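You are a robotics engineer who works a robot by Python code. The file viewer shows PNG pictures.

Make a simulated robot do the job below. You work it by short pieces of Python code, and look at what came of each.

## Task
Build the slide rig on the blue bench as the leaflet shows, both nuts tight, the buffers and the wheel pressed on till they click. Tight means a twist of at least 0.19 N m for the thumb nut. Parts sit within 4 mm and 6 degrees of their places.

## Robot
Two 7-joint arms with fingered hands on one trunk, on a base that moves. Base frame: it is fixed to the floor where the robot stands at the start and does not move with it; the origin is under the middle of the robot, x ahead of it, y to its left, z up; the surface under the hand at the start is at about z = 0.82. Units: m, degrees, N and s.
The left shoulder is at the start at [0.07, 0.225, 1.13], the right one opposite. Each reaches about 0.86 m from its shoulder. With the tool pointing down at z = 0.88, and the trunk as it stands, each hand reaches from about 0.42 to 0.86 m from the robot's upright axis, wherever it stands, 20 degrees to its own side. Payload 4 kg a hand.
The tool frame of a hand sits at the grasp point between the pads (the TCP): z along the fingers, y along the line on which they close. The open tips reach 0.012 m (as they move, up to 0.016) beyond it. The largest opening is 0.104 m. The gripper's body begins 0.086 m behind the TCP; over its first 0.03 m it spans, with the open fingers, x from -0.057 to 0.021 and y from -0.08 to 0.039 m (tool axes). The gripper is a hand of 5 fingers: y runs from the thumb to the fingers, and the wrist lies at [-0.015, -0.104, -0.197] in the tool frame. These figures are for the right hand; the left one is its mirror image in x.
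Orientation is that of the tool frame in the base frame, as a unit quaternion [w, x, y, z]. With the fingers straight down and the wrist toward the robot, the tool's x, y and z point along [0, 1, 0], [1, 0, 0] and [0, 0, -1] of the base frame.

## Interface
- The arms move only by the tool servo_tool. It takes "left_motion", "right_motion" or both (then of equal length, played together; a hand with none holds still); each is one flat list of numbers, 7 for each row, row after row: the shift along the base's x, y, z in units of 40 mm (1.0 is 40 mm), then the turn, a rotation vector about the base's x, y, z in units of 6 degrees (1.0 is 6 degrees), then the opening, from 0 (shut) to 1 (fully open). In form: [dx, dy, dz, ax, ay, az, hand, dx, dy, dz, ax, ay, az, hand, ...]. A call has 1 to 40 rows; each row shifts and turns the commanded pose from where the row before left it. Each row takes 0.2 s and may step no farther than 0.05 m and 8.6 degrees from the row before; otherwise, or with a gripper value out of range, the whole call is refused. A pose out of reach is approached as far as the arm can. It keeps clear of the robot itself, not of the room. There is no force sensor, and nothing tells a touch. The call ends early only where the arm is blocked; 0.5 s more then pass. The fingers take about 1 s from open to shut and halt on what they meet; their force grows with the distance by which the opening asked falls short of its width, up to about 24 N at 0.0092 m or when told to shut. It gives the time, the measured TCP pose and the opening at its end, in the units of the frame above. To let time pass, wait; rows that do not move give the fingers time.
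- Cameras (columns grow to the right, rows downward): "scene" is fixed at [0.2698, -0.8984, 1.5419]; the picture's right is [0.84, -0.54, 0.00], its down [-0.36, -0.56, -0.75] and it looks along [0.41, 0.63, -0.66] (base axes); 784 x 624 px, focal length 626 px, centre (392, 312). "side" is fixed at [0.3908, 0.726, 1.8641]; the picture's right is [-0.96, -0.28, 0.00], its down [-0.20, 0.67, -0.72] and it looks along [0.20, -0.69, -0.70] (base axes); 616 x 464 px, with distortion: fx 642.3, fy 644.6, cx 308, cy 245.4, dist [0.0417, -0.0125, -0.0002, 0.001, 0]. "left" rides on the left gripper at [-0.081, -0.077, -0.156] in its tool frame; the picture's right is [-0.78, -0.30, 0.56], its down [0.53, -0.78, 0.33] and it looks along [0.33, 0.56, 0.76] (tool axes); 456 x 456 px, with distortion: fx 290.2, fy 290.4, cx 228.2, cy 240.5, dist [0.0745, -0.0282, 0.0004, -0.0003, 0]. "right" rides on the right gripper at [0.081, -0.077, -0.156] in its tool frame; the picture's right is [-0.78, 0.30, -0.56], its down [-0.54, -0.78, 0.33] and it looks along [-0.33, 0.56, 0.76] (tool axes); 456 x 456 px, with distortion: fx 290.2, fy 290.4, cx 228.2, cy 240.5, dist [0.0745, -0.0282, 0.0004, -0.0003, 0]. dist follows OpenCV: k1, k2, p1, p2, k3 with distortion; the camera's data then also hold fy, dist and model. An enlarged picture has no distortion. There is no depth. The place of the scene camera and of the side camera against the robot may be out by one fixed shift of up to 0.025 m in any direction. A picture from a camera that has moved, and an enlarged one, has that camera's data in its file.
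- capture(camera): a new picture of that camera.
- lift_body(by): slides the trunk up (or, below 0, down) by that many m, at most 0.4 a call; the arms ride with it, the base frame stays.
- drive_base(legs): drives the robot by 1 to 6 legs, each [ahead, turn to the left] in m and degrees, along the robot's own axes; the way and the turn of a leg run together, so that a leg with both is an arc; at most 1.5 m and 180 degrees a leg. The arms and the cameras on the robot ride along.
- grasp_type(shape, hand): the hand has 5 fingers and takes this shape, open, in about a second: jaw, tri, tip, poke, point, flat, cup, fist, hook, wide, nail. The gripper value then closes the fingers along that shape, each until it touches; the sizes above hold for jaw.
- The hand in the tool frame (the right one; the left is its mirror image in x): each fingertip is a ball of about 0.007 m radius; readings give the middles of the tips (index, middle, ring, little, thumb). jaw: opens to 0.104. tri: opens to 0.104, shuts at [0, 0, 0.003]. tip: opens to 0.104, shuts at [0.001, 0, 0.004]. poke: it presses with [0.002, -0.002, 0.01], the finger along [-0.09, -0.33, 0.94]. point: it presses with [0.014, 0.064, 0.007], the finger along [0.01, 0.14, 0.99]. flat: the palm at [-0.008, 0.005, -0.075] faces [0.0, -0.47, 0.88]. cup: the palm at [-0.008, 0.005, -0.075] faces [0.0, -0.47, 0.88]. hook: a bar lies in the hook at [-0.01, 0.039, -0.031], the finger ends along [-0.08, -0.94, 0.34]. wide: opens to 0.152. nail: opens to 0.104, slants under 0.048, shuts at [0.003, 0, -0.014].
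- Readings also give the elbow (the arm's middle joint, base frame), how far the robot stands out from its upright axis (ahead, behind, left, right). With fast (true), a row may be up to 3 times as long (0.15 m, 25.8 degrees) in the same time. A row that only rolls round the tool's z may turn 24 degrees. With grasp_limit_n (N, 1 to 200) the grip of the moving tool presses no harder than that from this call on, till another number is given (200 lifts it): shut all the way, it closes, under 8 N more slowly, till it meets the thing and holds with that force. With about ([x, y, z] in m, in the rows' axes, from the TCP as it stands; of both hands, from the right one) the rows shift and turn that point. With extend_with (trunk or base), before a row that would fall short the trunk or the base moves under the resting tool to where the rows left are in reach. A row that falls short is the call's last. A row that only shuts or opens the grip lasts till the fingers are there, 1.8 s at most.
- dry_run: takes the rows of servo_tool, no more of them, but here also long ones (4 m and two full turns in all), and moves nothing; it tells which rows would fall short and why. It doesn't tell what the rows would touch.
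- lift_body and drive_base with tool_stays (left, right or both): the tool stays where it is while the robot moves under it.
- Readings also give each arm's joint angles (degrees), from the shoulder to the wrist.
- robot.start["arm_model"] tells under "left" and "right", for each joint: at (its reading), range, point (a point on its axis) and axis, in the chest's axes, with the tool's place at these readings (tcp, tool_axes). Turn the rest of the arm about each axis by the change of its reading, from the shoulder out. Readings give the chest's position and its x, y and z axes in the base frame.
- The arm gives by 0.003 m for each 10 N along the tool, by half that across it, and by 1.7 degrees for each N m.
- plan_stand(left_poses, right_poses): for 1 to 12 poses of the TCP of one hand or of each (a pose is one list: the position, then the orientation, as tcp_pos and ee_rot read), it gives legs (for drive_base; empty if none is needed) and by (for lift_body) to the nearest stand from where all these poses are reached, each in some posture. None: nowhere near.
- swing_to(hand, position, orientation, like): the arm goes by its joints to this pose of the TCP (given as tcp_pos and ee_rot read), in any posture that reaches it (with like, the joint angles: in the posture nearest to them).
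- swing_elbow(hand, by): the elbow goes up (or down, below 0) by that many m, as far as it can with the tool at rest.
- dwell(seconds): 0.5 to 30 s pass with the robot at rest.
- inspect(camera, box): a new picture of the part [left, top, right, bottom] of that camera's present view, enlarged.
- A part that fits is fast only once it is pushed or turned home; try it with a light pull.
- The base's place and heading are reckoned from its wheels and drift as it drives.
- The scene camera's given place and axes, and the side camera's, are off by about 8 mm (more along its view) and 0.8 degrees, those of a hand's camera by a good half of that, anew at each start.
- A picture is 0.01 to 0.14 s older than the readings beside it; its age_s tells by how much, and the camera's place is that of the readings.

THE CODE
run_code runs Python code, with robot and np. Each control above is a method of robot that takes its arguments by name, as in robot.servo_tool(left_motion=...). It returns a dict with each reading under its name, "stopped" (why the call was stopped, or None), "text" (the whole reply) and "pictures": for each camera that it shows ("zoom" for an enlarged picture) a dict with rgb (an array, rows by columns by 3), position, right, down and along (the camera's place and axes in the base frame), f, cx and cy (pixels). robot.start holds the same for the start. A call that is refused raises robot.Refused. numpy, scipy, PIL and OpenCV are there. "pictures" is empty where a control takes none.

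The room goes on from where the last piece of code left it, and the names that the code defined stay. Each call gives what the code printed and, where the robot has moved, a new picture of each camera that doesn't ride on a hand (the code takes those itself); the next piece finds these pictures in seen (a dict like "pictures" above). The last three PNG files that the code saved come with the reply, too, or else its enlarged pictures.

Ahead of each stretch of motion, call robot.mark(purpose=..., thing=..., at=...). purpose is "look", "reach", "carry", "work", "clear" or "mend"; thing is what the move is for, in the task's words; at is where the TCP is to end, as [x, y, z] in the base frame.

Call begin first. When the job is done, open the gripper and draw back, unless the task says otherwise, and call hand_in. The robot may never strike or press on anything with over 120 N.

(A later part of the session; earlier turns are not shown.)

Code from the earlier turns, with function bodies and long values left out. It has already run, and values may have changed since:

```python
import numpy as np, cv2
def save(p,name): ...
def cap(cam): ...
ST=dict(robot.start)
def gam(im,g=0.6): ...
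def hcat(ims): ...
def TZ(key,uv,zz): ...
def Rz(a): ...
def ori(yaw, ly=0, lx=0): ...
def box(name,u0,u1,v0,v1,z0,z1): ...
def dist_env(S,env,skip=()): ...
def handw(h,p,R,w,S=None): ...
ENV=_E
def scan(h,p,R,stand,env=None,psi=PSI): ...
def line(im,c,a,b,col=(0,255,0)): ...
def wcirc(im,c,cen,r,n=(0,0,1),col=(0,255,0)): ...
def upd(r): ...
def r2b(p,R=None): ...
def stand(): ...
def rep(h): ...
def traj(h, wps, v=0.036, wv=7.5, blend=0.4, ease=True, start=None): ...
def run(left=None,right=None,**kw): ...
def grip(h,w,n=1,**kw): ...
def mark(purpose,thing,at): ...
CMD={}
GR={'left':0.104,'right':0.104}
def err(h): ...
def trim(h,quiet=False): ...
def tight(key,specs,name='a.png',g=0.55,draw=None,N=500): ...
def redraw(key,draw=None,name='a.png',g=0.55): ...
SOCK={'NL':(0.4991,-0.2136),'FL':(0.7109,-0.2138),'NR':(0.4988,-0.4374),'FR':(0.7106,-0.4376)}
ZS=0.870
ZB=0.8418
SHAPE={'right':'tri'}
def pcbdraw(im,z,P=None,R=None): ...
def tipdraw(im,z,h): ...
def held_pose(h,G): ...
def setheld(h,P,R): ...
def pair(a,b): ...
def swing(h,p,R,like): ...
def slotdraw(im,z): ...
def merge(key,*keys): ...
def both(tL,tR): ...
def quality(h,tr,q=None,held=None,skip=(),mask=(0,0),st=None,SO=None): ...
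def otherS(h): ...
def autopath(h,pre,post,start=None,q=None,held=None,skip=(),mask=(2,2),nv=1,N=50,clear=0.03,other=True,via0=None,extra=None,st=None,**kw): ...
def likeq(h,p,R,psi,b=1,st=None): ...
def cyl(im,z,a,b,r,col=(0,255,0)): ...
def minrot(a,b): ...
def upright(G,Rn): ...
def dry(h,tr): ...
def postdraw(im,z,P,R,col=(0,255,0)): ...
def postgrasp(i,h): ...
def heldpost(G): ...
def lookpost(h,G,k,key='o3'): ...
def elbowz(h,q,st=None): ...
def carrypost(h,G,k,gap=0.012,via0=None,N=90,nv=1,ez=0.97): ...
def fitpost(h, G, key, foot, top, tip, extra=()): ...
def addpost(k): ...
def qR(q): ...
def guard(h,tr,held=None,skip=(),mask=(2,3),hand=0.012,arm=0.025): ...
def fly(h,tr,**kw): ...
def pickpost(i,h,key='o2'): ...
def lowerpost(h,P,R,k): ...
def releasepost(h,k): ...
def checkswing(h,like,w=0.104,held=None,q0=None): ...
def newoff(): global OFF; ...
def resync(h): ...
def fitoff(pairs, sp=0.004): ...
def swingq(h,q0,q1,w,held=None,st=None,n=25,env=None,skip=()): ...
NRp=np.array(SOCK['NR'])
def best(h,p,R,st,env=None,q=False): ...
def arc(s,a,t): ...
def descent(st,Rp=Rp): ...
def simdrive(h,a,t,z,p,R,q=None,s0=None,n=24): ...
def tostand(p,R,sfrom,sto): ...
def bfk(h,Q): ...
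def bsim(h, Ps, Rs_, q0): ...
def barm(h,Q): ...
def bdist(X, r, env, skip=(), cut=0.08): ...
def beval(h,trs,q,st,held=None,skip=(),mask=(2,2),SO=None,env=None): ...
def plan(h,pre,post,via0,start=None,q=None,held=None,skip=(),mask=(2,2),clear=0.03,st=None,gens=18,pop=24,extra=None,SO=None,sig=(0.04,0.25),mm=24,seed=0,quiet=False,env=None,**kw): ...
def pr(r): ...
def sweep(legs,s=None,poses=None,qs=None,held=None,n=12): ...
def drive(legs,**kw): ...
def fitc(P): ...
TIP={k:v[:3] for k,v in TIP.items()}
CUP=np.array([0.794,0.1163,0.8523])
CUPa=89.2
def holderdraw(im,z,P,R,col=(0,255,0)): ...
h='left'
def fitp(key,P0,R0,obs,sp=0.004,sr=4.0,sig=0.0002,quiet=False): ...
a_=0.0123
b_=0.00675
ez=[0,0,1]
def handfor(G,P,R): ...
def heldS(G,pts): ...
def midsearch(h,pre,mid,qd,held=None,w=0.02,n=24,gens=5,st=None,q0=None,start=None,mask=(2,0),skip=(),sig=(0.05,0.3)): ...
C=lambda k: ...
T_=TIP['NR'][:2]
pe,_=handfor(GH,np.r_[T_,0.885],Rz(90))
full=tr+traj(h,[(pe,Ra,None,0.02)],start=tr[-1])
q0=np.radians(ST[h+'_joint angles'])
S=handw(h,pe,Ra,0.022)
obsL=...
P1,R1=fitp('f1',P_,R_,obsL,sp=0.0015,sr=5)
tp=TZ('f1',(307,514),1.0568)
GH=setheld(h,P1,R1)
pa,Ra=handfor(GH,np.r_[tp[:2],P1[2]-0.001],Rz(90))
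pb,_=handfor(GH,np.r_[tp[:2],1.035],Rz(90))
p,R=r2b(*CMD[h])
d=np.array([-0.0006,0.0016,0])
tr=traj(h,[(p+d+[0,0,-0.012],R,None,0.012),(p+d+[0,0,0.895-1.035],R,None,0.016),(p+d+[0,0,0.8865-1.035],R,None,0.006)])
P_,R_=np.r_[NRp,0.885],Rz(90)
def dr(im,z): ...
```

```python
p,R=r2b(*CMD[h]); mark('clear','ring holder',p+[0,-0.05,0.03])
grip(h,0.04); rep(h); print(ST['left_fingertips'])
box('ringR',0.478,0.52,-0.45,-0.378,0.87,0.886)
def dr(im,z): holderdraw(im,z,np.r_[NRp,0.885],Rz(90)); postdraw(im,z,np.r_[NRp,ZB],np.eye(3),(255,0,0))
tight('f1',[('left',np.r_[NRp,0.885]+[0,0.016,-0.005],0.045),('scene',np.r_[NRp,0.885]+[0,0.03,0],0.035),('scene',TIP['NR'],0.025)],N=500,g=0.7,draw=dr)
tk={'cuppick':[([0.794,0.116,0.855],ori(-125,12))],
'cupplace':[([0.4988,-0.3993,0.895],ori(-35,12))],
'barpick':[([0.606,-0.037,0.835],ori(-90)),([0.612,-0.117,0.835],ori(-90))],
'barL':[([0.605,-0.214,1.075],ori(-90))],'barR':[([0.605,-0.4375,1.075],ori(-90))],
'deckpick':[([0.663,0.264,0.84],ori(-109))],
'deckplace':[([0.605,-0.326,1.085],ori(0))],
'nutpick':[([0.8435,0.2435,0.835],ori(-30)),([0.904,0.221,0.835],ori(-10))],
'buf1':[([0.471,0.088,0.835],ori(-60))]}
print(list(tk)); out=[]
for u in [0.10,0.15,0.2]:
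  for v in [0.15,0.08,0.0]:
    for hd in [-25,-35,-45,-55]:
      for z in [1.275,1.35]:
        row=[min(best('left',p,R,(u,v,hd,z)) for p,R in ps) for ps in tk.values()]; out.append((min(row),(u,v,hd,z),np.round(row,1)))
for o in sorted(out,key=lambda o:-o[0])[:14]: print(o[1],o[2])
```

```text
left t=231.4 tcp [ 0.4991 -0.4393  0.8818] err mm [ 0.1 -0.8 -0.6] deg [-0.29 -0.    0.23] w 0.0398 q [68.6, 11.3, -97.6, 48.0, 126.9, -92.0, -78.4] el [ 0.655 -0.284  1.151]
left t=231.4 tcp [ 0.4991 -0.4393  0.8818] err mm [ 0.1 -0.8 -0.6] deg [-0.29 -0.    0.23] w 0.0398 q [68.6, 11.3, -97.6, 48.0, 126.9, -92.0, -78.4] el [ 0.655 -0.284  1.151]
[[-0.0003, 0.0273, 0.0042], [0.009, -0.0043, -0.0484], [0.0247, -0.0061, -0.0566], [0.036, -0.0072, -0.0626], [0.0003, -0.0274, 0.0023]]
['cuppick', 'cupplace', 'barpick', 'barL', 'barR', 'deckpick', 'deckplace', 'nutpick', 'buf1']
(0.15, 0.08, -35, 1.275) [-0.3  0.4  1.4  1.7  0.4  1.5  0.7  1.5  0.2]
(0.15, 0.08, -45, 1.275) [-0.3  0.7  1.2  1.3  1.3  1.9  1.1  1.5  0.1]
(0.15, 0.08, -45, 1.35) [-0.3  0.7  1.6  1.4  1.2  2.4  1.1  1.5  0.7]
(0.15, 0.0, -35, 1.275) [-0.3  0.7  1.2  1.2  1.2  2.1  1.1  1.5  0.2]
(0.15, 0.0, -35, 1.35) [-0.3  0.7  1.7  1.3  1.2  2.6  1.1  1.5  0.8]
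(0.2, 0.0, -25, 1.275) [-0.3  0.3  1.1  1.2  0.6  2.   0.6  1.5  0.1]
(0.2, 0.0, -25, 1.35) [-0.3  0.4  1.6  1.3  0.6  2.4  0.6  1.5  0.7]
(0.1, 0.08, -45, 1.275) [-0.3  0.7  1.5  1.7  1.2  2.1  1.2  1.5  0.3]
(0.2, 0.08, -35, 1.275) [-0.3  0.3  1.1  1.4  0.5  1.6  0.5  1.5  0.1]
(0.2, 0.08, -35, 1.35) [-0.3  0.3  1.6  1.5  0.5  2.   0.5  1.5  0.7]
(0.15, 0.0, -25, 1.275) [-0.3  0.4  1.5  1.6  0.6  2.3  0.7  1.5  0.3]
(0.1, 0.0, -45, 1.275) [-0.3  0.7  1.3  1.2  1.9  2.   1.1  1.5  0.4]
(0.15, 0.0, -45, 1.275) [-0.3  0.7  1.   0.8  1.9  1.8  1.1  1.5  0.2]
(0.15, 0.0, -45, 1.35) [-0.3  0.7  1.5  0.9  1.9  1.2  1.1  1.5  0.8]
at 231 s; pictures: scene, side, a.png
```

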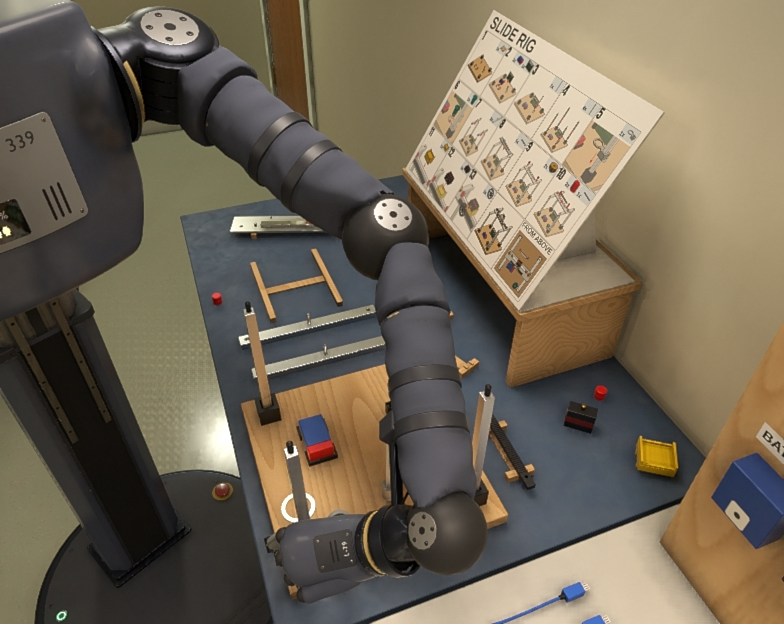

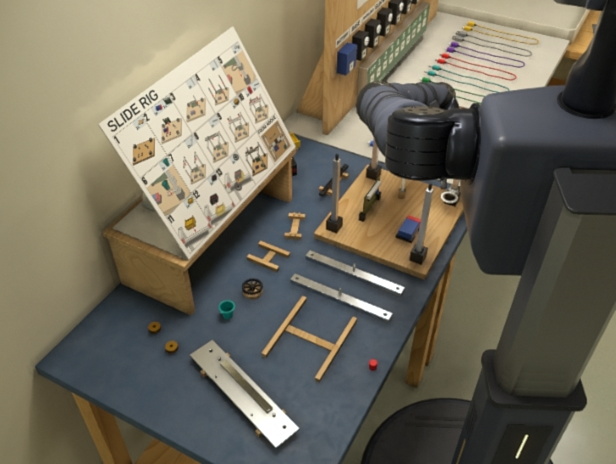

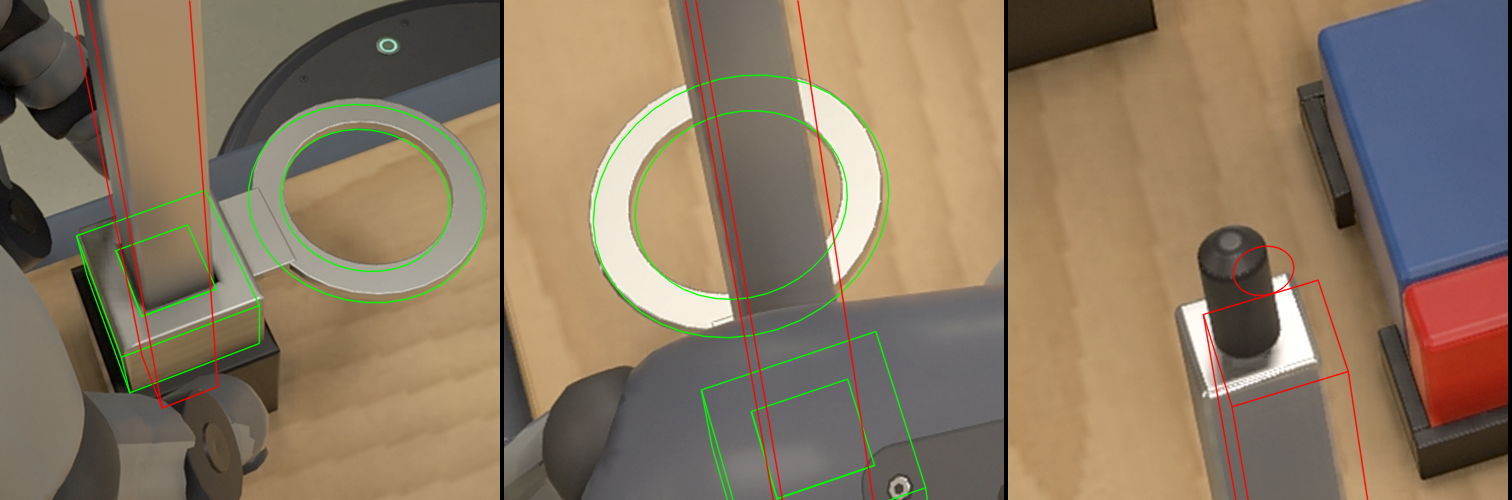

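```python
SHAPE['left']='tri'; BM=np.array([0,0,0.004]); RC=np.r_[NRp[0]-0.0005,NRp[1]+0.038,0.886]
for y0 in [-120,-110,-100,-90,-80,-70,-60]:
    a=[];b=[]
    for ly in [-12,-8,-4,0]:
        R=ori(y0,ly); d=dist_env(handw('left',CUP-R@BM,R,0.048),ENV,('cup',)); a.append((round(d[0]*1000),d[1][:5]))
    for ly in [0,4,8]:
        R=ori(y0+90,ly); d=min([dist_env(handw('left',RC+[0,0,dz]-R@BM,R,0.044),ENV,('ringR',)) for dz in (0.009,0.03,0.05)],key=lambda d:d[0]); b.append((round(d[0]*1000),d[1]))
    print(y0,a,b)
tk['cuppick']=[([0.794,0.116,0.855],ori(-90,-8))]; tk['cupplace']=[([0.4988,-0.3993,0.895],ori(0,5))]
out=[]
for u in [0.10,0.15,0.2]:
  for v in [0.08,0.04,0.0]:
    for hd in [-38,-45,-52,-60]:
      for z in [1.275,1.35]:
        row=[min(best('left',p,R,(u,v,hd,z)) for p,R in ps) for ps in tk.values()]; out.append((min(row[:-1]),(u,v,hd,z),np.round(row,1)))
for o in sorted(out,key=lambda o:-o[0])[:14]: print(o[1],o[2])
```

```text
-120 [(6, 'shelf'), (-2, 'shelf'), (-9, 'shelf'), (-17, 'shelf')] [(4, 'PNR'), (10, 'PNR'), (10, 'PNR')]
-110 [(13, 'shelf'), (5, 'shelf'), (-4, 'shelf'), (-12, 'shelf')] [(8, 'PNR'), (15, 'PNR'), (15, 'PNR')]
-100 [(21, 'shelf'), (12, 'shelf'), (3, 'shelf'), (-6, 'shelf')] [(11, 'PNR'), (18, 'PNR'), (20, 'PNR')]
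-90 [(19, 'shelf'), (14, 'shelf'), (8, 'shelf'), (0, 'shelf')] [(12, 'PNR'), (19, 'PNR'), (25, 'PNR')]
-80 [(15, 'shelf'), (10, 'shelf'), (7, 'shelf'), (2, 'shelf')] [(11, 'PNR'), (18, 'PNR'), (26, 'PNR')]
-70 [(12, 'shelf'), (8, 'shelf'), (6, 'shelf'), (3, 'shelf')] [(9, 'PNR'), (16, 'PNR'), (24, 'PNR')]
-60 [(10, 'shelf'), (7, 'shelf'), (5, 'shelf'), (4, 'shelf')] [(6, 'PNR'), (14, 'PNR'), (19, 'PNR')]
(0.1, 0.04, -52, 1.35) [1.5 1.1 1.7 1.2 2.1 1.7 1.1 1.5 0.9]
(0.1, 0.08, -60, 1.35) [1.5 1.3 1.7 1.2 2.3 1.1 1.1 1.5 0.8]
(0.1, 0.0, -45, 1.275) [1.5 1.1 1.3 1.2 1.9 2.  1.1 1.5 0.4]
(0.1, 0.04, -52, 1.275) [1.5 1.2 1.3 1.2 2.1 1.9 1.1 1.5 0.3]
(0.1, 0.0, -52, 1.35) [1.5 1.3 1.7 1.  2.4 2.2 1.1 1.5 0.9]
(0.1, 0.0, -45, 1.35) [1.5 1.  1.8 1.3 1.9 2.4 1.2 1.5 0.9]
(0.1, 0.08, -60, 1.275) [1.5 1.2 1.2 1.2 2.3 1.8 1.  1.5 0.3]
(0.1, 0.04, -60, 1.35) [1.5 1.3 1.7 1.  2.6 1.7 1.  1.5 0.9]
(0.1, 0.08, -52, 1.275) [1.5 1.  1.3 1.4 1.8 1.9 1.1 1.5 0.2]
(0.1, 0.0, -52, 1.275) [1.5 1.1 1.2 1.  2.3 1.9 1.  1.5 0.4]
(0.1, 0.04, -60, 1.275) [1.5 1.2 1.2 0.9 2.3 1.9 1.  1.5 0.3]
(0.15, 0.04, -52, 1.35) [1.5 1.  1.4 0.9 2.  1.8 1.1 1.5 0.7]
(0.15, 0.08, -60, 1.35) [1.5 1.1 1.4 0.9 2.3 1.  1.1 1.5 0.7]
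(0.15, 0.0, -45, 1.35) [1.5 0.9 1.5 0.9 1.9 1.2 1.1 1.5 0.8]
at 231 s; pictures: none, as the robot has not moved
```

```python
def ranges(h,p,R,st,bs=(0,1,2,3),mm=22,de=0.04):
    s=scan(h,np.array(p,float),R,st)
    if s is None: return 'none'
    o=[]
    for b in bs:
        ok=np.nonzero((s['m'][:,b]>mm)&(s['de']>de)&(s['db']>0.035))[0]
        if len(ok): i=ok[np.argmax(s['m'][ok,b])]; o.append('b%d psi %d..%d best %d m%d %s'%(b,s['psi'][ok[0]],s['psi'][ok[-1]],s['psi'][i],s['m'][i,b],np.degrees(s['q'][i,b]).round().astype(int).tolist()))
    return ' | '.join(o)
tk['cuppick']=[([0.794,0.116,0.855],ori(-92,-10))]; tk['cupplace']=[([0.4988,-0.3993,0.895],ori(-2,3)),([0.4988,-0.36,1.0],ori(-2,3))]
for st in [(0.125,0.05,-52,1.275),(0.125,0.05,-52,1.35)]:
    print(st)
    for k,ps in tk.items():
        for p,R in ps: print(' ',k,ranges('left',p,R,st,(1,3)))
    for v in (-0.214,-0.4375):
        print(' nut',v,[(y,round(float(best('left',[0.605,v,1.07],ori(y),st)),1)) for y in range(-220,101,20)])
```

```text
(0.125, 0.05, -52, 1.275)
  cuppick b1 psi 25..90 best 55 m43 [-21, 43, 36, 86, 79, -71, -76]
  cupplace b1 psi 95..115 best 100 m25 [79, 3, -109, 73, 53, -89, 130]
  cupplace b1 psi 110..125 best 119 m26 [103, 6, -120, 92, 74, -85, 138]
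  barpick b1 psi 10..119 best 20 m27 [-14, 10, 27, 116, 47, -87, -54]
  barpick b1 psi 0..115 best 20 m33 [-5, 15, 13, 110, 42, -81, -43]
  barL b1 psi 45..105 best 50 m26 [39, 47, -23, 117, 64, -87, 5]
  barR b1 psi 10..119 best 90 m50 [90, 27, -90, 72, 85, -53, 8]
  deckpick b1 psi 65..65 best 65 m22 [-42, 35, 54, 87, 89, -93, -101]
  deckplace b1 psi 115..125 best 119 m26 [113, 20, -120, 93, 78, -87, 122]
  nutpick b1 psi -95..80 best 35 m49 [-16, 31, 56, 81, 50, -66, -33] | b3 psi 145..170 best 145 m36 [51, 98, -111, 81, -124, -6, -130]
  nutpick b1 psi -100..105 best 35 m56 [-8, 36, 46, 75, 33, -59, -4] | b3 psi 140..140 best 140 m39 [-27, 92, -28, 75, 39, -10, 87]
  buf1 
 nut -0.214 [(-220, 0.7), (-200, 0.9), (-180, 1.2), (-160, 1.7), (-140, 1.9), (-120, 1.5), (-100, 1.2), (-80, 0.9), (-60, 0.8), (-40, 0.7), (-20, 0.8), (0, 1.0), (20, 0.8), (40, 0.8), (60, 0.6), (80, 0.6), (100, 0.6)]
 nut -0.4375 [(-220, -9.0), (-200, -9.0), (-180, -9.0), (-160, -9.0), (-140, 1.3), (-120, 1.8), (-100, 2.0), (-80, 2.0), (-60, 1.9), (-40, 1.7), (-20, 1.4), (0, 1.1), (20, 0.7), (40, -9.0), (60, -9.0), (80, -9.0), (100, -9.0)]
(0.125, 0.05, -52, 1.35)
  cuppick b1 psi 5..115 best 55 m49 [-16, 40, 29, 75, 79, -65, -86]
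  cupplace b1 psi 65..100 best 75 m24 [59, 2, -91, 62, 29, -90, 120]
  cupplace b1 psi 105..119 best 110 m27 [89, 7, -117, 87, 61, -88, 139]
  barpick b1 psi 10..130 best 35 m40 [-19, 19, 17, 104, 52, -67, -55]
  barpick b1 psi 0..125 best 35 m45 [-8, 24, 2, 98, 48, -61, -42]
  barL b1 psi 35..105 best 40 m28 [24, 37, -14, 116, 53, -87, -5]
  barR b1 psi 10..119 best 90 m49 [82, 26, -91, 70, 80, -47, 8]
  deckpick b1 psi 59..80 best 70 m28 [-38, 36, 43, 75, 89, -84, -110]
  deckplace b1 psi 105..119 best 115 m28 [102, 21, -118, 91, 69, -86, 126]
  nutpick b1 psi -80..160 best 35 m52 [-13, 30, 52, 69, 52, -56, -42]
  nutpick b1 psi -85..145 best 125 m59 [-6, 76, -39, 61, 51, -11, 59]
  buf1 
 nut -0.214 [(-220, 0.9), (-200, 1.1), (-180, 1.4), (-160, 1.8), (-140, 2.0), (-120, 1.6), (-100, 1.3), (-80, 1.0), (-60, 0.9), (-40, 0.8), (-20, 0.9), (0, 1.0), (20, 0.8), (40, 0.8), (60, 0.7), (80, 0.7), (100, 0.7)]
 nut -0.4375 [(-220, -9.0), (-200, -9.0), (-180, -9.0), (-160, -9.0), (-140, 1.1), (-120, 1.8), (-100, 1.9), (-80, 2.0), (-60, 1.9), (-40, 1.7), (-20, 1.4), (0, 1.1), (20, 0.7), (40, -9.0), (60, -9.0), (80, -9.0), (100, -9.0)]
at 231 s; pictures: none, as the robot has not moved
```

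```python
SHAPE['left']='tip'; p,R=r2b(*CMD[h]); q0=np.radians(ST[h+'_joint angles'])
tr=traj(h,[(p+[0,-0.035,0.015],R,0.04,0.018),(p+[0.005,-0.05,0.08],R,0.04),([0.51,-0.47,1.055],ori(-180,15),0.04)])
r=beval(h,[tr],q0,stand(),mask=(2,0))[0]; pr(r); print([(round(dist_env(handw(h,*t),ENV)[0]*1000),dist_env(handw(h,*t),ENV)[1]) for t in tr])
s0=stand(); legs=[(-0.09,28),(-0.09,-20)]; stB=arc(arc(s0,*legs[0]),*legs[1])+(s0[3]+0.075,); print(np.round(stB,3))
sweep(legs,s=s0[:3]+(s0[3]+0.075,),qs={'left':r['Q'][-1]})
SHAPE['left']='tri'
pe,Re=tostand(tr[-1][0],tr[-1][1],s0,stB); Rc=ori(-92,-10); Pc=CUP+[0,0,-0.001]-Rc@BM
t2,qe=plan(h,[],[(Pc+[-0.02,0.005,0.07],Rc,0.05),(Pc+[0,0,0.025],Rc,0.05),(Pc,Rc,0.05)],[([0.62,-0.08,1.13],ori(-125,0))],start=(pe,Re,0.05),q=r['Q'][-1],st=stB,mask=(0,6),gens=8)
print(np.degrees(plan.last['Q'][::3]).round())
Rp=ori(-2,3); Pp=RC+[0,0,0.009]-Rp@BM
t3,qf=plan(h,[(Pc+[-0.01,0,0.04],Rc,0.034)],[(Pp+[0,0.02,0.08],Rp),(Pp+[0,0,0.04],Rp),(Pp,Rp)],[([0.66,-0.03,1.1],ori(-60,0)),([0.57,-0.28,1.1],ori(-20,0))],start=(Pc,Rc,0.034),q=qe,st=stB,mask=(4,6),gens=14)
print(np.degrees(plan.last['Q'][::3]).round())
```

```text
{'m': 14, 'mend': 31, 'hand': 6, 'arm': 44, 'body': 80, 'other': 1000, 'travel': 163, 'jump': 14, 'n': 10, 'e': 0} [ 87.  26. -91.  77. 127. -84. -63.]
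[(-1, 'ringR'), (-1, 'ringR'), (6, 'ringR'), (25, 'ringR'), (31, 'PNR'), (32, 'PNR'), (28, 'PNR'), (22, 'PNR'), (19, 'PNR'), (18, 'PNR')]
[  0.125   0.066 -55.537   1.351]
sweep {'left': (64, 'PNR', np.float64(0.17)), 'right': (340, 'bench', np.float64(1.0))} [  0.125   0.066 -55.537]
left plan cost 302 {'m': 0, 'mend': 0, 'hand': 80, 'arm': 80, 'body': 80, 'other': 1000, 'travel': 750, 'jump': 10, 'n': 31, 'e': 0} qend [ 160.  141. -147.   76.   79.  -64.  -85.]
[[  87.   27.  -91.   78.  127.  -84.  -62.]
 [  94.   46.  -92.  106.  122.  -75.  -44.]
 [ 103.   66.  -90.  129.  117.  -75.  -28.]
 [ 114.   88.  -83.  143.  120.  -86.  -19.]
 [ 125.  106.  -69.  147.  130. -104.  -16.]
 [ 131.  122.  -68.  145.  125. -114.  -25.]
 [ 132.  137.  -93.  141.  100. -103.  -44.]
 [ 134.  142. -112.  130.   85.  -89.  -56.]
 [ 140.  142. -127.  112.   79.  -77.  -65.]
 [ 152.  140. -140.   89.   79.  -69.  -76.]
 [ 160.  141. -147.   76.   79.  -64.  -85.]]
left plan cost 772 {'m': -53, 'mend': -53, 'hand': 38, 'arm': 80, 'body': -18, 'other': 1000, 'travel': 648, 'jump': 11, 'n': 23, 'e': 0} qend [ 208.  199. -200.   62.  -42.  -85.   80.]
[[ 159.  141. -146.   77.   79.  -65.  -85.]
 [ 153.  144. -143.   99.   72.  -64.  -63.]
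 [ 156.  149. -148.  119.   52.  -65.  -33.]
 [ 170.  157. -163.  129.   27.  -79.   -6.]
 [ 187.  170. -178.  124.    6.  -96.   17.]
 [ 197.  185. -187.  111.  -13. -101.   37.]
 [ 205.  197. -200.   85.  -39.  -97.   65.]
 [ 208.  199. -200.   63.  -42.  -86.   80.]]
at 231 s; pictures: none, as the robot has not moved
```

```python
SHAPE['left']='tip'
tr=traj(h,[(p+[0,-0.035,0.015],R,0.04,0.018),(p+[0.005,-0.05,0.08],R,0.04),([0.51,-0.485,1.055],ori(-180,18),0.04)])
r=beval(h,[tr],q0,stand(),mask=(3,0))[0]; pr(r); assert r['hand']>0.02
dry(h,tr); run(left=tr)
mark('reach','cup',Pc)
upd(robot.lift_body(by=0.075)); resync('left'); resync('right'); print(np.round(stand(),3))
o=sweep(legs); assert min(v[0] for v in o.values())>40
drive(legs); rep('left'); rep('right')
c=cap('left'); c2=cap('right'); save(hcat([cv2.resize(gam(x['rgb'],0.6),None,fx=1.5,fy=1.5) for x in (c,c2)]),'b.png')
tight('f1',[(c,P,hf) for P,hf in [(TIP['NR'],0.02),(RC+[0,-0.015,0],0.045)] for c in ('scene','side')],N=450,g=0.6,draw=lambda im,z:holderdraw(im,z,np.r_[NRp,0.886],Rz(90)))
```

```text
{'m': 14, 'mend': 27, 'hand': 28, 'arm': 45, 'body': 80, 'other': 1000, 'travel': 144, 'jump': 12, 'n': 9, 'e': 0} [ 87.  21. -91.  69. 128. -88. -65.]
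left t=233.8 tcp [ 0.5105 -0.4848  1.0548] err mm [ 0.5  0.2 -0.2] deg [ 0.09  0.1  -0.06] w 0.0397 q [86.5, 21.2, -91.8, 68.5, 128.7, -87.7, -65.3] el [ 0.71  -0.267  1.26 ]
[  0.244  -0.066 -63.537   1.354]
sweep {'left': (61, 'PNR', np.float64(0.17)), 'right': (341, 'bench', np.float64(1.0))} [  0.124   0.066 -55.537]
None
[  0.1247   0.0639 -55.0716   1.3543]
left t=238.8 tcp [ 0.448  -0.3114  1.1289] err mm [-0.5  0.   0.1] deg [0. 0. 0.] w 0.0397 q [86.2, 21.1, -91.5, 68.6, 128.5, -87.8, -65.2] el [ 0.611 -0.065  1.334]
right t=238.8 tcp [-0.1016 -0.4194  1.0349] err mm [-0.8 -0.5  0.9] deg [0. 0. 0.] w 0.0343 q [-32.9, 34.0, 45.2, 77.7, 129.7, -89.4, -17.7] el [-0.255 -0.125  1.124]
at 239 s; pictures: scene, side, b.png, a.png
```

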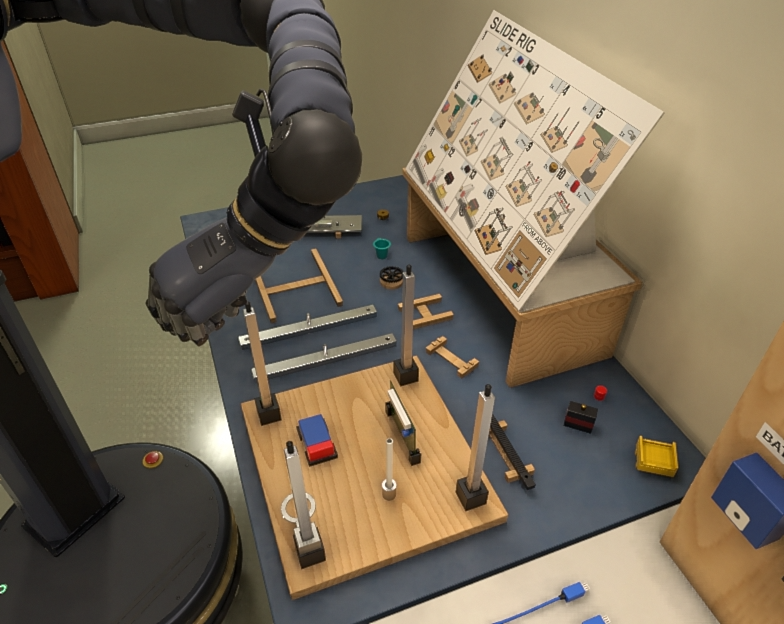

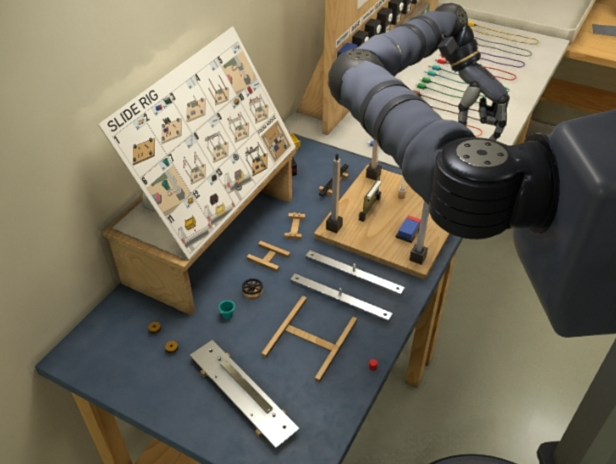

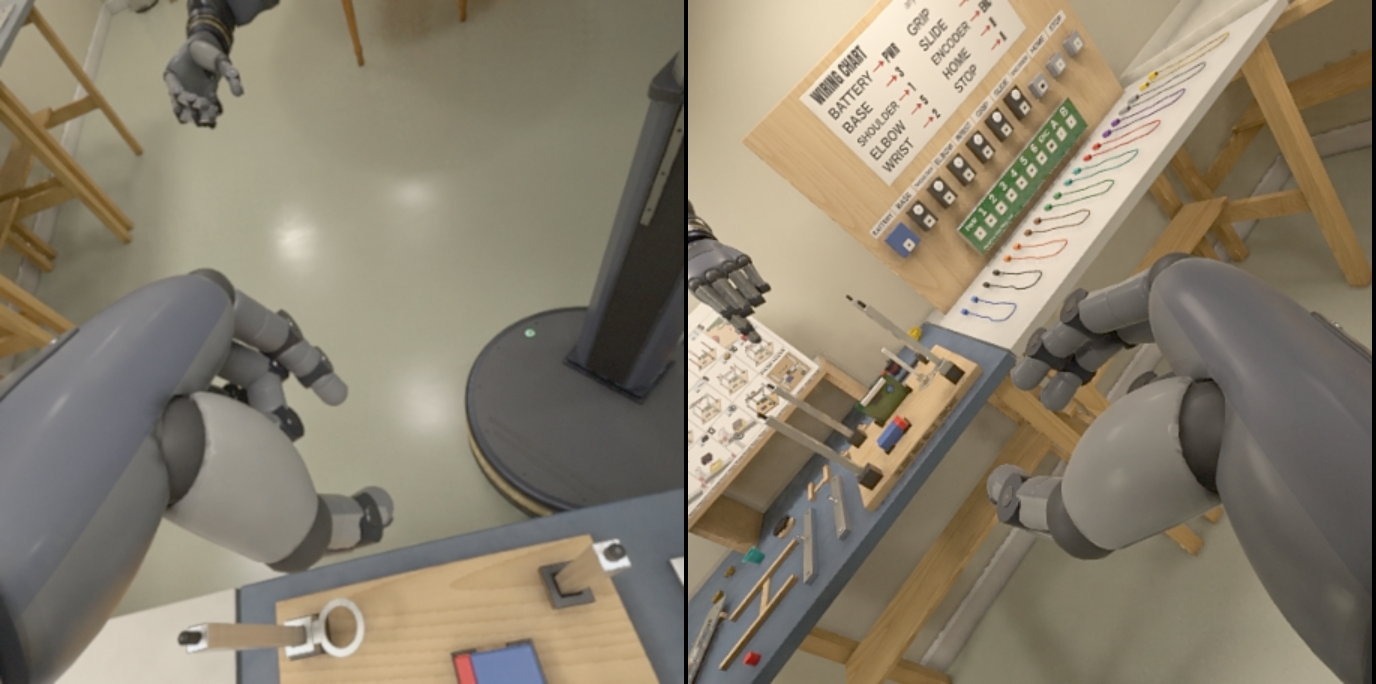

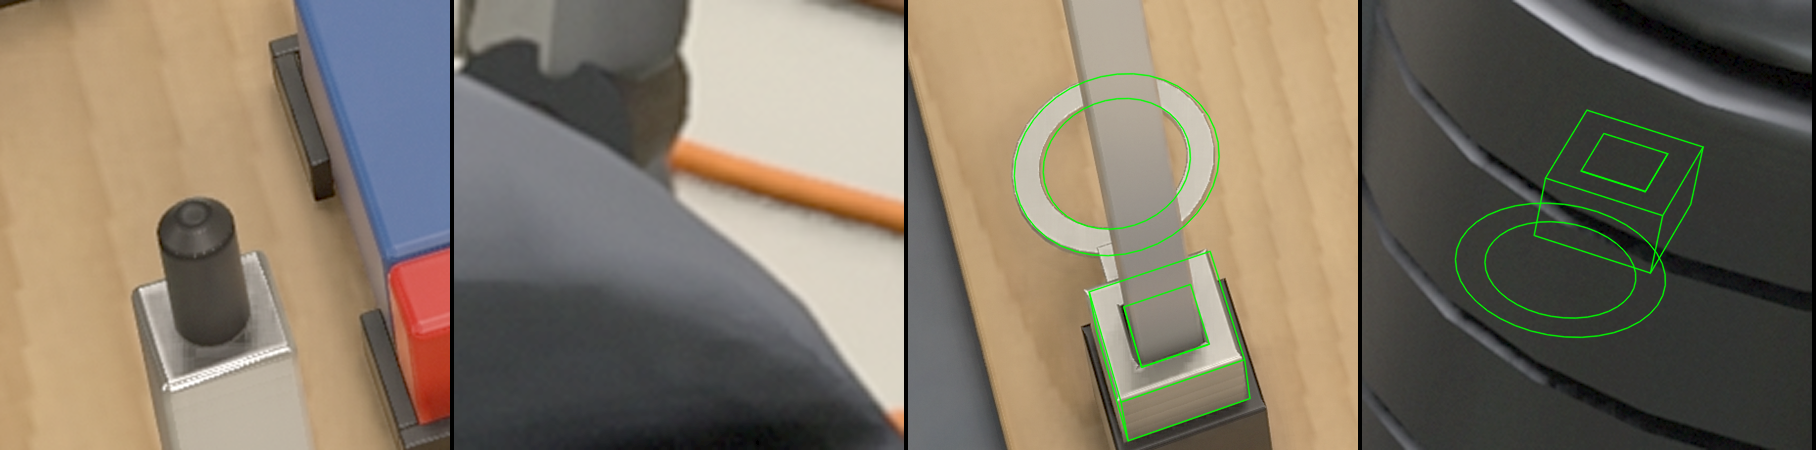

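```python
print(TZ('f1',(194,213),1.0568))
def marks(im,z):
    for k in SOCK:
        for c in ['nl','fl','fr','nr']: wcirc(im,z,C('c%s_%s'%(k,c)),0.0005,col=(255,0,0))
    for k in TIP: wcirc(im,z,TIP[k],0.001,col=(255,0,0))
    wcirc(im,z,RC,0.0147,col=(255,0,0))
merge('nrtip','f1')
tight('f2',[('left',TIP['NL'],0.025),('left',np.r_[SOCK['NL'],ZS],0.03),('left',TIP['NR'],0.025),('left',RC,0.035),('right',TIP['FL'],0.04)],N=380,g=0.5,draw=marks)
```

```text
[ 0.4964 -0.4348  1.0568]
at 239 s; pictures: a.png
```

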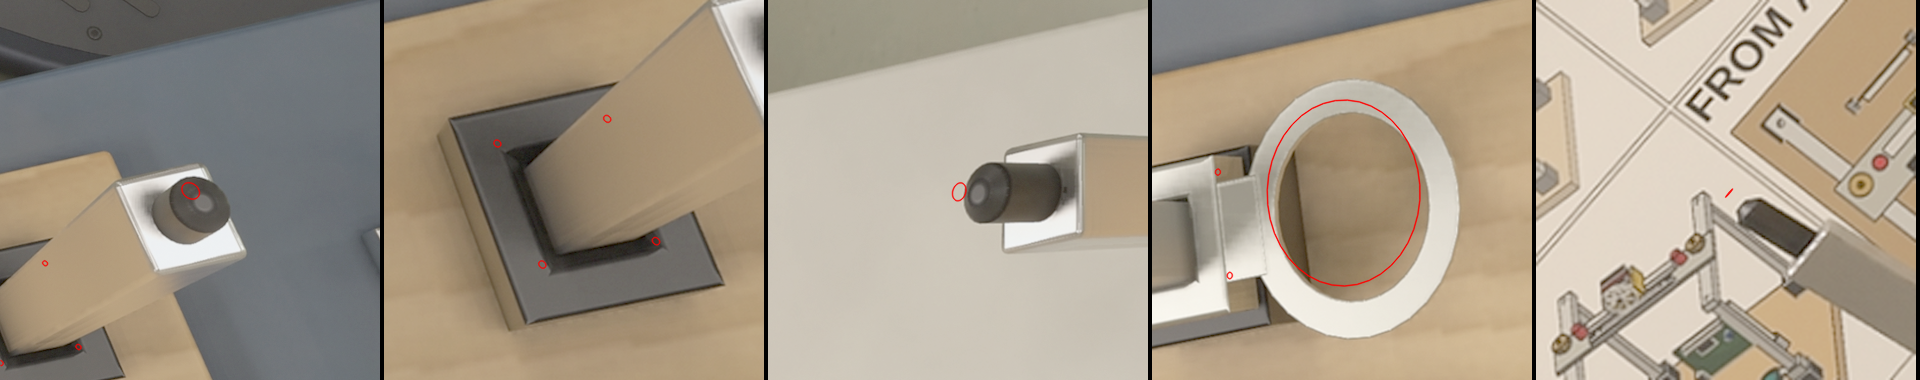

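```python
TIP['NR']=np.array([0.4964,-0.4348,1.0568])
fitoff([('f2',(205,204),TIP['NL']),('f2',(503,153),C('cNL_nr')),('f2',(549,275),C('cNL_fr')),('f2',(664,250),C('cNL_fl')),('f2',(978,192),TIP['NR']),('f2',(1353,207),RC)])
SHAPE['left']='tri'; st=stand(); q0=np.radians(ST[h+'_joint angles'])
def swings(h,p,R,w,held=None,q0=None,st=None,bs=(1,),mm=22,step=3,post=None,skip=(),show=True,mask=(0,3)):
    st=stand() if st is None else st; q0=np.radians(ST[h+'_joint angles']) if q0 is None else q0
    s=scan(h,np.array(p,float),R,st); o=[]
    if s is None: print('unreachable'); return o
    for b in bs:
        for i in range(0,72,step):
            if s['m'][i,b]>mm and s['de'][i]>0.03:
                x=swingq(h,q0,s['q'][i,b],w,held,st,n=17); r=None
                if post is not None: r=beval(h,[traj(h,post,start=(np.array(p,float),R,w))],s['q'][i,b],st,held,skip,mask)[0]
                o.append((s['psi'][i],b,s['q'][i,b],x,r))
                if show: print(int(s['psi'][i]),b,np.degrees(s['q'][i,b]).round().astype(int).tolist(),'m',int(s['m'][i,b]),{k:round(float(v)*1000) for k,v in x.items() if k not in('pp','RR')},'' if r is None else ('post m %d hand %d arm %d'%(r['m'],r['hand']*1000,r['arm']*1000),np.degrees(r['Q'][-1]).round().astype(int).tolist()))
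    return o
for ph,Rh_ in [([0.72,0.12,1.03],ori(-92,-8)),([0.72,0.05,1.10],ori(-92,-8))]:
    o=swings(h,ph,Rh_,0.104,post=[(Pc+[-0.02,0.005,0.07],Rc,0.05),(Pc+[0,0,0.025],Rc,0.05),(Pc,Rc,0.05)],skip=('cup',),step=2); print()
```

```text
drift mm [0.3 1.4] deg -0.33 res [0.4 0.4 0.4 0.2 0.3 0.8] (np.float64(0.1246823181829562), np.float64(0.0653822606264139), np.float64(-55.402544761433155), np.float64(1.3543))
50 1 [-33, 36, 55, 112, 79, -85, -61] m 29 {'hand': 10, 'arm': 98, 'body': 140, 'hb': 263, 'dev': 72, 'sink': 25, 'L': 620} ('post m 35 hand 27 arm 80', [-17, 35, 37, 75, 74, -69, -87])
59 1 [-41, 41, 55, 112, 84, -77, -59] m 25 {'hand': -1, 'arm': 86, 'body': 144, 'hb': 255, 'dev': 82, 'sink': 38, 'L': 623} ('post m 29 hand 27 arm 80', [-21, 40, 31, 75, 82, -62, -86])

50 1 [-26, 47, 50, 118, 80, -87, -43] m 26 {'hand': 14, 'arm': 128, 'body': 152, 'hb': 269, 'dev': 52, 'sink': 35, 'L': 522} ('post m 33 hand 27 arm 80', [-18, 37, 35, 75, 76, -67, -87])
59 1 [-36, 52, 52, 118, 85, -78, -42] m 26 {'hand': 2, 'arm': 109, 'body': 152, 'hb': 266, 'dev': 66, 'sink': 52, 'L': 529} ('post m 29 hand 27 arm 80', [-22, 42, 30, 75, 84, -60, -85])
at 239 s; pictures: none, as the robot has not moved
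```

```python
post=[(Pc+[-0.02,0.005,0.07],Rc,0.05),(Pc+[0,0,0.025],Rc,0.05),(Pc,Rc,0.05)]
for ph,Rh_ in [([0.74,0.03,1.16],ori(-92,-8)),([0.74,0.08,1.14],ori(-92,-8,10)),([0.75,0.05,1.12],ori(-92,-8,15))]:
    o=swings(h,ph,Rh_,0.06,post=post,skip=('cup',),step=1,mm=20); print()
```

```text
45 1 [-14, 54, 47, 114, 82, -94, -37] m 20 {'hand': 51, 'arm': 157, 'body': 152, 'hb': 293, 'dev': 45, 'sink': 18, 'L': 494} ('post m 24 hand 26 arm 80', [-16, 34, 38, 75, 72, -70, -88])
50 1 [-19, 57, 49, 114, 84, -90, -37] m 25 {'hand': 42, 'arm': 146, 'body': 152, 'hb': 293, 'dev': 51, 'sink': 28, 'L': 497} ('post m 28 hand 26 arm 80', [-18, 36, 36, 75, 76, -67, -87])
55 1 [-25, 59, 51, 114, 87, -85, -36] m 29 {'hand': 34, 'arm': 134, 'body': 152, 'hb': 292, 'dev': 59, 'sink': 37, 'L': 502} ('post m 32 hand 26 arm 80', [-20, 39, 33, 75, 79, -64, -86])
59 1 [-32, 62, 54, 114, 90, -81, -36] m 29 {'hand': 25, 'arm': 123, 'body': 152, 'hb': 291, 'dev': 68, 'sink': 48, 'L': 510} ('post m 30 hand 26 arm 80', [-22, 42, 29, 75, 84, -60, -85])
65 1 [-39, 64, 58, 114, 92, -77, -36] m 26 {'hand': 14, 'arm': 112, 'body': 152, 'hb': 290, 'dev': 77, 'sink': 59, 'L': 520} ('post m 24 hand 26 arm 80', [-25, 46, 25, 75, 89, -56, -85])

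40 1 [-22, 44, 61, 111, 89, -93, -51] m 21 {'hand': 57, 'arm': 141, 'body': 152, 'hb': 289, 'dev': 51, 'sink': 23, 'L': 566} ('post m 25 hand 26 arm 80', [-15, 34, 38, 75, 72, -70, -88])
45 1 [-27, 46, 61, 111, 92, -89, -52] m 26 {'hand': 47, 'arm': 130, 'body': 152, 'hb': 289, 'dev': 54, 'sink': 32, 'L': 565} ('post m 29 hand 26 arm 80', [-18, 36, 36, 75, 76, -67, -87])
50 1 [-32, 48, 62, 111, 95, -85, -52] m 30 {'hand': 38, 'arm': 117, 'body': 152, 'hb': 288, 'dev': 59, 'sink': 41, 'L': 567} ('post m 33 hand 26 arm 80', [-20, 39, 33, 75, 80, -64, -86])
55 1 [-37, 50, 63, 111, 97, -80, -52] m 28 {'hand': 26, 'arm': 105, 'body': 152, 'hb': 287, 'dev': 64, 'sink': 50, 'L': 570} ('post m 28 hand 26 arm 80', [-22, 42, 29, 75, 84, -60, -85])
59 1 [-43, 52, 64, 111, 100, -76, -53] m 23 {'hand': 15, 'arm': 96, 'body': 152, 'hb': 284, 'dev': 71, 'sink': 60, 'L': 576} ('post m 22 hand 26 arm 80', [-25, 45, 26, 75, 89, -56, -85])

35 1 [-15, 40, 55, 108, 87, -91, -55] m 23 {'hand': 67, 'arm': 143, 'body': 150, 'hb': 293, 'dev': 51, 'sink': 17, 'L': 556} ('post m 25 hand 25 arm 80', [-14, 32, 40, 75, 70, -72, -88])
40 1 [-19, 42, 55, 108, 90, -87, -55] m 27 {'hand': 56, 'arm': 132, 'body': 151, 'hb': 293, 'dev': 51, 'sink': 25, 'L': 552} ('post m 29 hand 25 arm 80', [-16, 35, 38, 75, 73, -70, -87])
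45 1 [-23, 45, 55, 108, 92, -83, -55] m 31 {'hand': 45, 'arm': 121, 'body': 152, 'hb': 293, 'dev': 52, 'sink': 33, 'L': 550} ('post m 34 hand 25 arm 80', [-18, 37, 35, 75, 77, -66, -87])
50 1 [-28, 47, 55, 108, 95, -79, -55] m 36 {'hand': 35, 'arm': 112, 'body': 152, 'hb': 290, 'dev': 56, 'sink': 41, 'L': 550} ('post m 35 hand 25 arm 80', [-20, 40, 32, 75, 80, -63, -86])
55 1 [-33, 49, 55, 108, 98, -75, -56] m 33 {'hand': 27, 'arm': 101, 'body': 152, 'hb': 287, 'dev': 61, 'sink': 50, 'L': 552} ('post m 31 hand 25 arm 80', [-23, 42, 29, 75, 84, -60, -85])
59 1 [-38, 51, 56, 108, 101, -71, -57] m 28 {'hand': 23, 'arm': 91, 'body': 152, 'hb': 284, 'dev': 68, 'sink': 59, 'L': 556} ('post m 26 hand 25 arm 80', [-25, 45, 26, 75, 89, -56, -85])
65 1 [-43, 53, 57, 108, 104, -67, -57] m 22 {'hand': 14, 'arm': 83, 'body': 152, 'hb': 281, 'dev': 75, 'sink': 68, 'L': 562} ('post m 21 hand 25 arm 80', [-27, 49, 22, 75, 94, -52, -85])
at 239 s; pictures: none, as the robot has not moved
```

```python
ph,Rh_=np.array([0.75,0.05,1.12]),ori(-92,-8,15)
swing(h,ph,Rh_,likeq(h,ph,Rh_,40))
upd(robot.grasp_type(shape='tri',hand='left')); GR['left']=0.104; SHAPE.pop('left',None)
tr=traj(h,[(Pc+[-0.02,0.005,0.07],Rc,0.05),(Pc+[0,0,0.022],Rc,0.048,0.02)]); pr(beval(h,[tr],np.radians(ST[h+'_joint angles']),stand(),mask=(0,0),skip=('cup',))[0])
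fly(h,tr,mask=(0,0),skip=('cup',),hand=0.008); rep(h); print(ST['left_fingertips'])
def cupdraw(im,z,P,R,col=(0,255,0)):
    for r,d in ((0.017,0),(0.01375,0),(0.010,-0.0293)): wcirc(im,z,P+R@[0,0,d],r,R[:,2],col)
    line(im,z,P+R@[0.0138,0,0],P+R@[0.0205,0,0],col)
def dr(im,z): cupdraw(im,z,CUP,Rz(CUPa)); tipdraw(im,z,'left')
tight('f1',[('left',CUP+[0,0,0.005],0.05),('scene',CUP+[0,0,0.01],0.05),('side',CUP+[0,0,0.01],0.05)],N=600,g=0.6,draw=dr)
```

```text
like [-19.  42.  55. 108.  90. -87. -55.] lim 28.0 el [0.51 0.32 1.13]
left t=243.4 tcp [0.749  0.0501 1.1195] err mm [-1.   0.1 -0.5] deg [-0.22  0.13 -0.09] w 0.0397 q [-18.7, 42.1, 54.8, 107.7, 89.6, -87.3, -55.2] el [0.506 0.322 1.129]
{'m': 30, 'mend': 44, 'hand': 14, 'arm': 80, 'body': 80, 'other': 1000, 'travel': 124, 'jump': 4, 'n': 11, 'e': 0} [-17.  35.  39.  79.  73. -71. -84.]
left t=247.2 tcp [0.7934 0.1159 0.8766] err mm [ 0.1 -0.4 -0.6] deg [-0.04 -0.08 -0.07] w 0.0478 q [-17.4, 35.4, 38.8, 78.9, 73.3, -71.2, -84.6] el [0.48  0.304 1.099]
left reading-cmd [-0.2 -0.1 -1. ] [-0.05 -0.08 -0.07]
left t=247.2 tcp [0.7934 0.1159 0.8766] err mm [ 0.2 -0.4 -0.4] deg [-0.04 -0.06 -0.06] w 0.0478 q [-17.4, 35.4, 38.8, 78.9, 73.3, -71.2, -84.6] el [0.48  0.304 1.099]
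[[-0.0085, 0.0309, 0.0034], [0.0096, 0.03, 0.0043], [0.0254, -0.0067, -0.0556], [0.0357, -0.0079, -0.062], [-0.0005, -0.0321, 0.0024]]
at 247 s; pictures: scene, side, a.png
```

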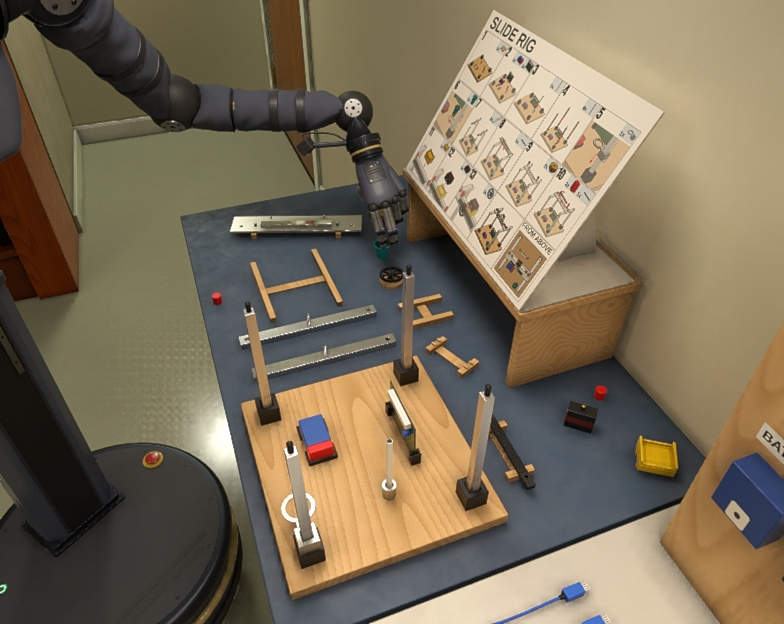

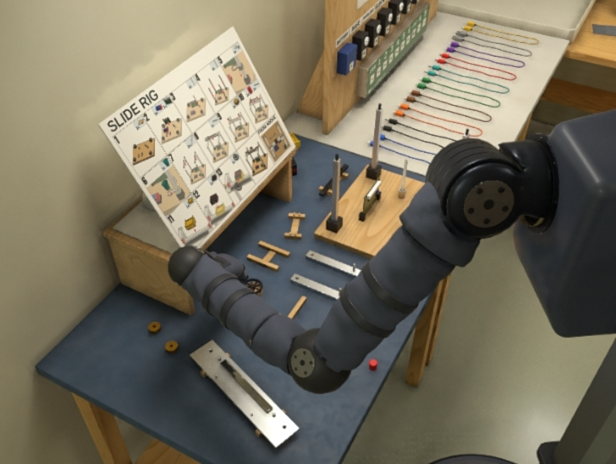

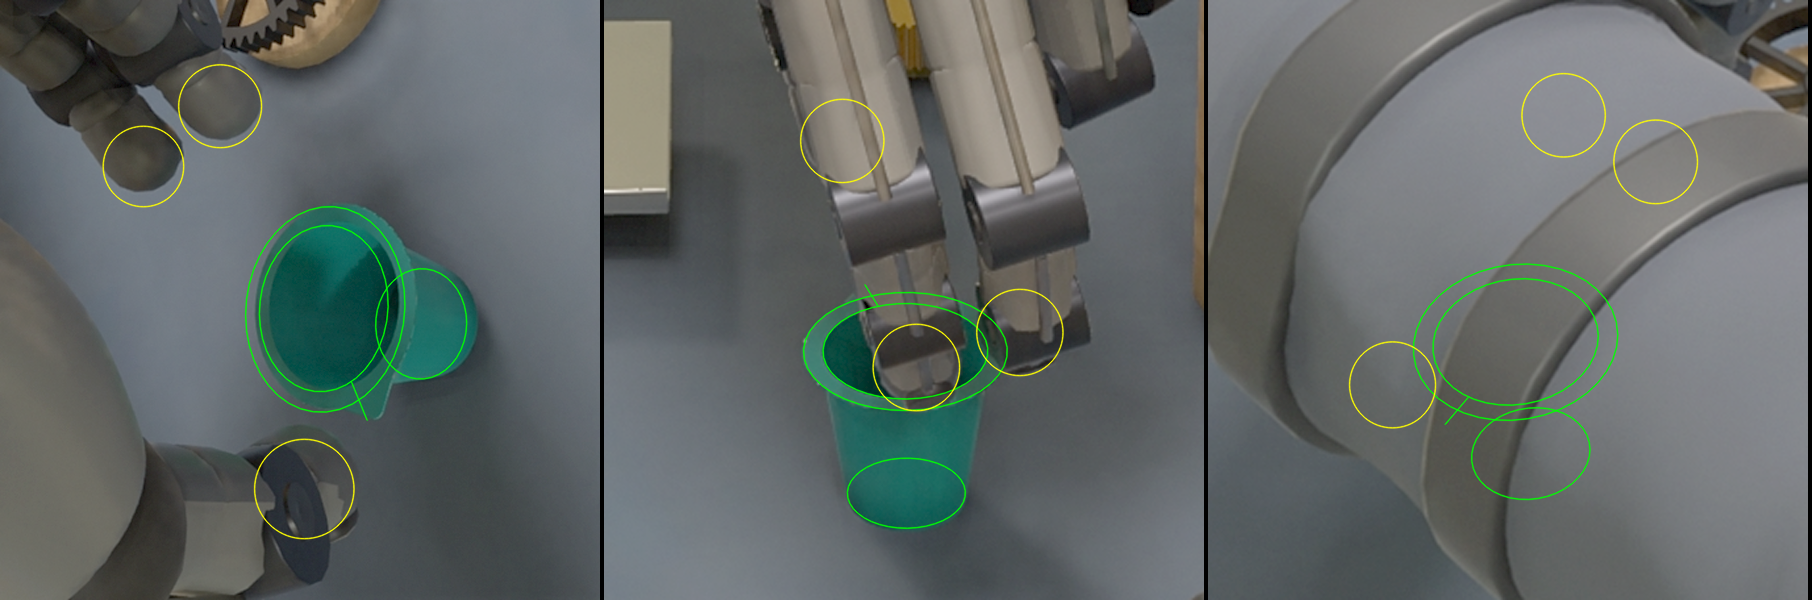

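```python
Pc2=Pc+[-0.0011,0.0025,-0.0007]
tr=traj(h,[(Pc2,Rc,0.048,0.012)]); dry(h,tr); run(left=tr); err(h)
grip(h,0,grasp_limit_n=6); print(ST['left_fingertips'])
GC=setheld(h,CUP+[0.0011,0,0],Rz(CUPa))
mark('carry','cup',RC+[0,0,0.012])
tr=traj(h,[(Pc2+[-0.008,0,0.035],Rc,None,0.012)]); run(left=tr); trim(h); print(ST['left_fingertips'])
P_,R_=held_pose(h,GC)
def dr(im,z): cupdraw(im,z,P_,R_)
tight('f1',[('left',P_+[0,0,-0.008],0.04),('scene',P_+[0,0,-0.008],0.04)],N=700,g=0.6,draw=dr)
```

```text
left t=248.6 tcp [0.7926 0.1181 0.8548] err mm [ 0.4 -0.7  0.3] deg [-0.04 -0.08 -0.07] w 0.0481 q [-16.3, 34.5, 37.7, 75.2, 73.3, -69.4, -87.9] el [0.481 0.298 1.097]
left reading-cmd (bench axes) [[0.4, -0.7, 0.3], [-0.0, 1.0, 0.2], [-0.7, 0.2, -1.4]] mean [-0.1  0.1 -0.3]
left t=250.1 tcp [0.7913 0.1178 0.8566] err mm [-0.9 -1.1  2.1] deg [-0.16 -0.09 -0.08] w 0.0303 q [-16.3, 34.6, 37.7, 75.4, 73.3, -69.4, -87.8] el [0.481 0.298 1.097]
[[-0.0092, 0.0216, 0.0037], [0.0084, 0.0209, 0.0034], [0.0255, -0.0066, -0.0599], [0.0356, -0.0072, -0.0652], [0.0001, -0.0214, 0.0026]]
left t=251.8 tcp [0.7838 0.1183 0.8898] err mm [-0.4 -0.6  0.3] deg [-0.06  0.03 -0.08] w 0.0102 q [-20.0, 35.0, 40.4, 83.2, 73.6, -72.1, -82.2] el [0.47  0.307 1.102]
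left reading-cmd [-0.2 -0.2 -0.3] [-0.05  0.04 -0.08]
[[-0.0075, 0.0105, 0.0047], [0.0094, 0.011, 0.0042], [0.0249, -0.0065, -0.0548], [0.0366, -0.0078, -0.0604], [0.0002, -0.0129, 0.003]]
at 252 s; pictures: scene, side, a.png
```

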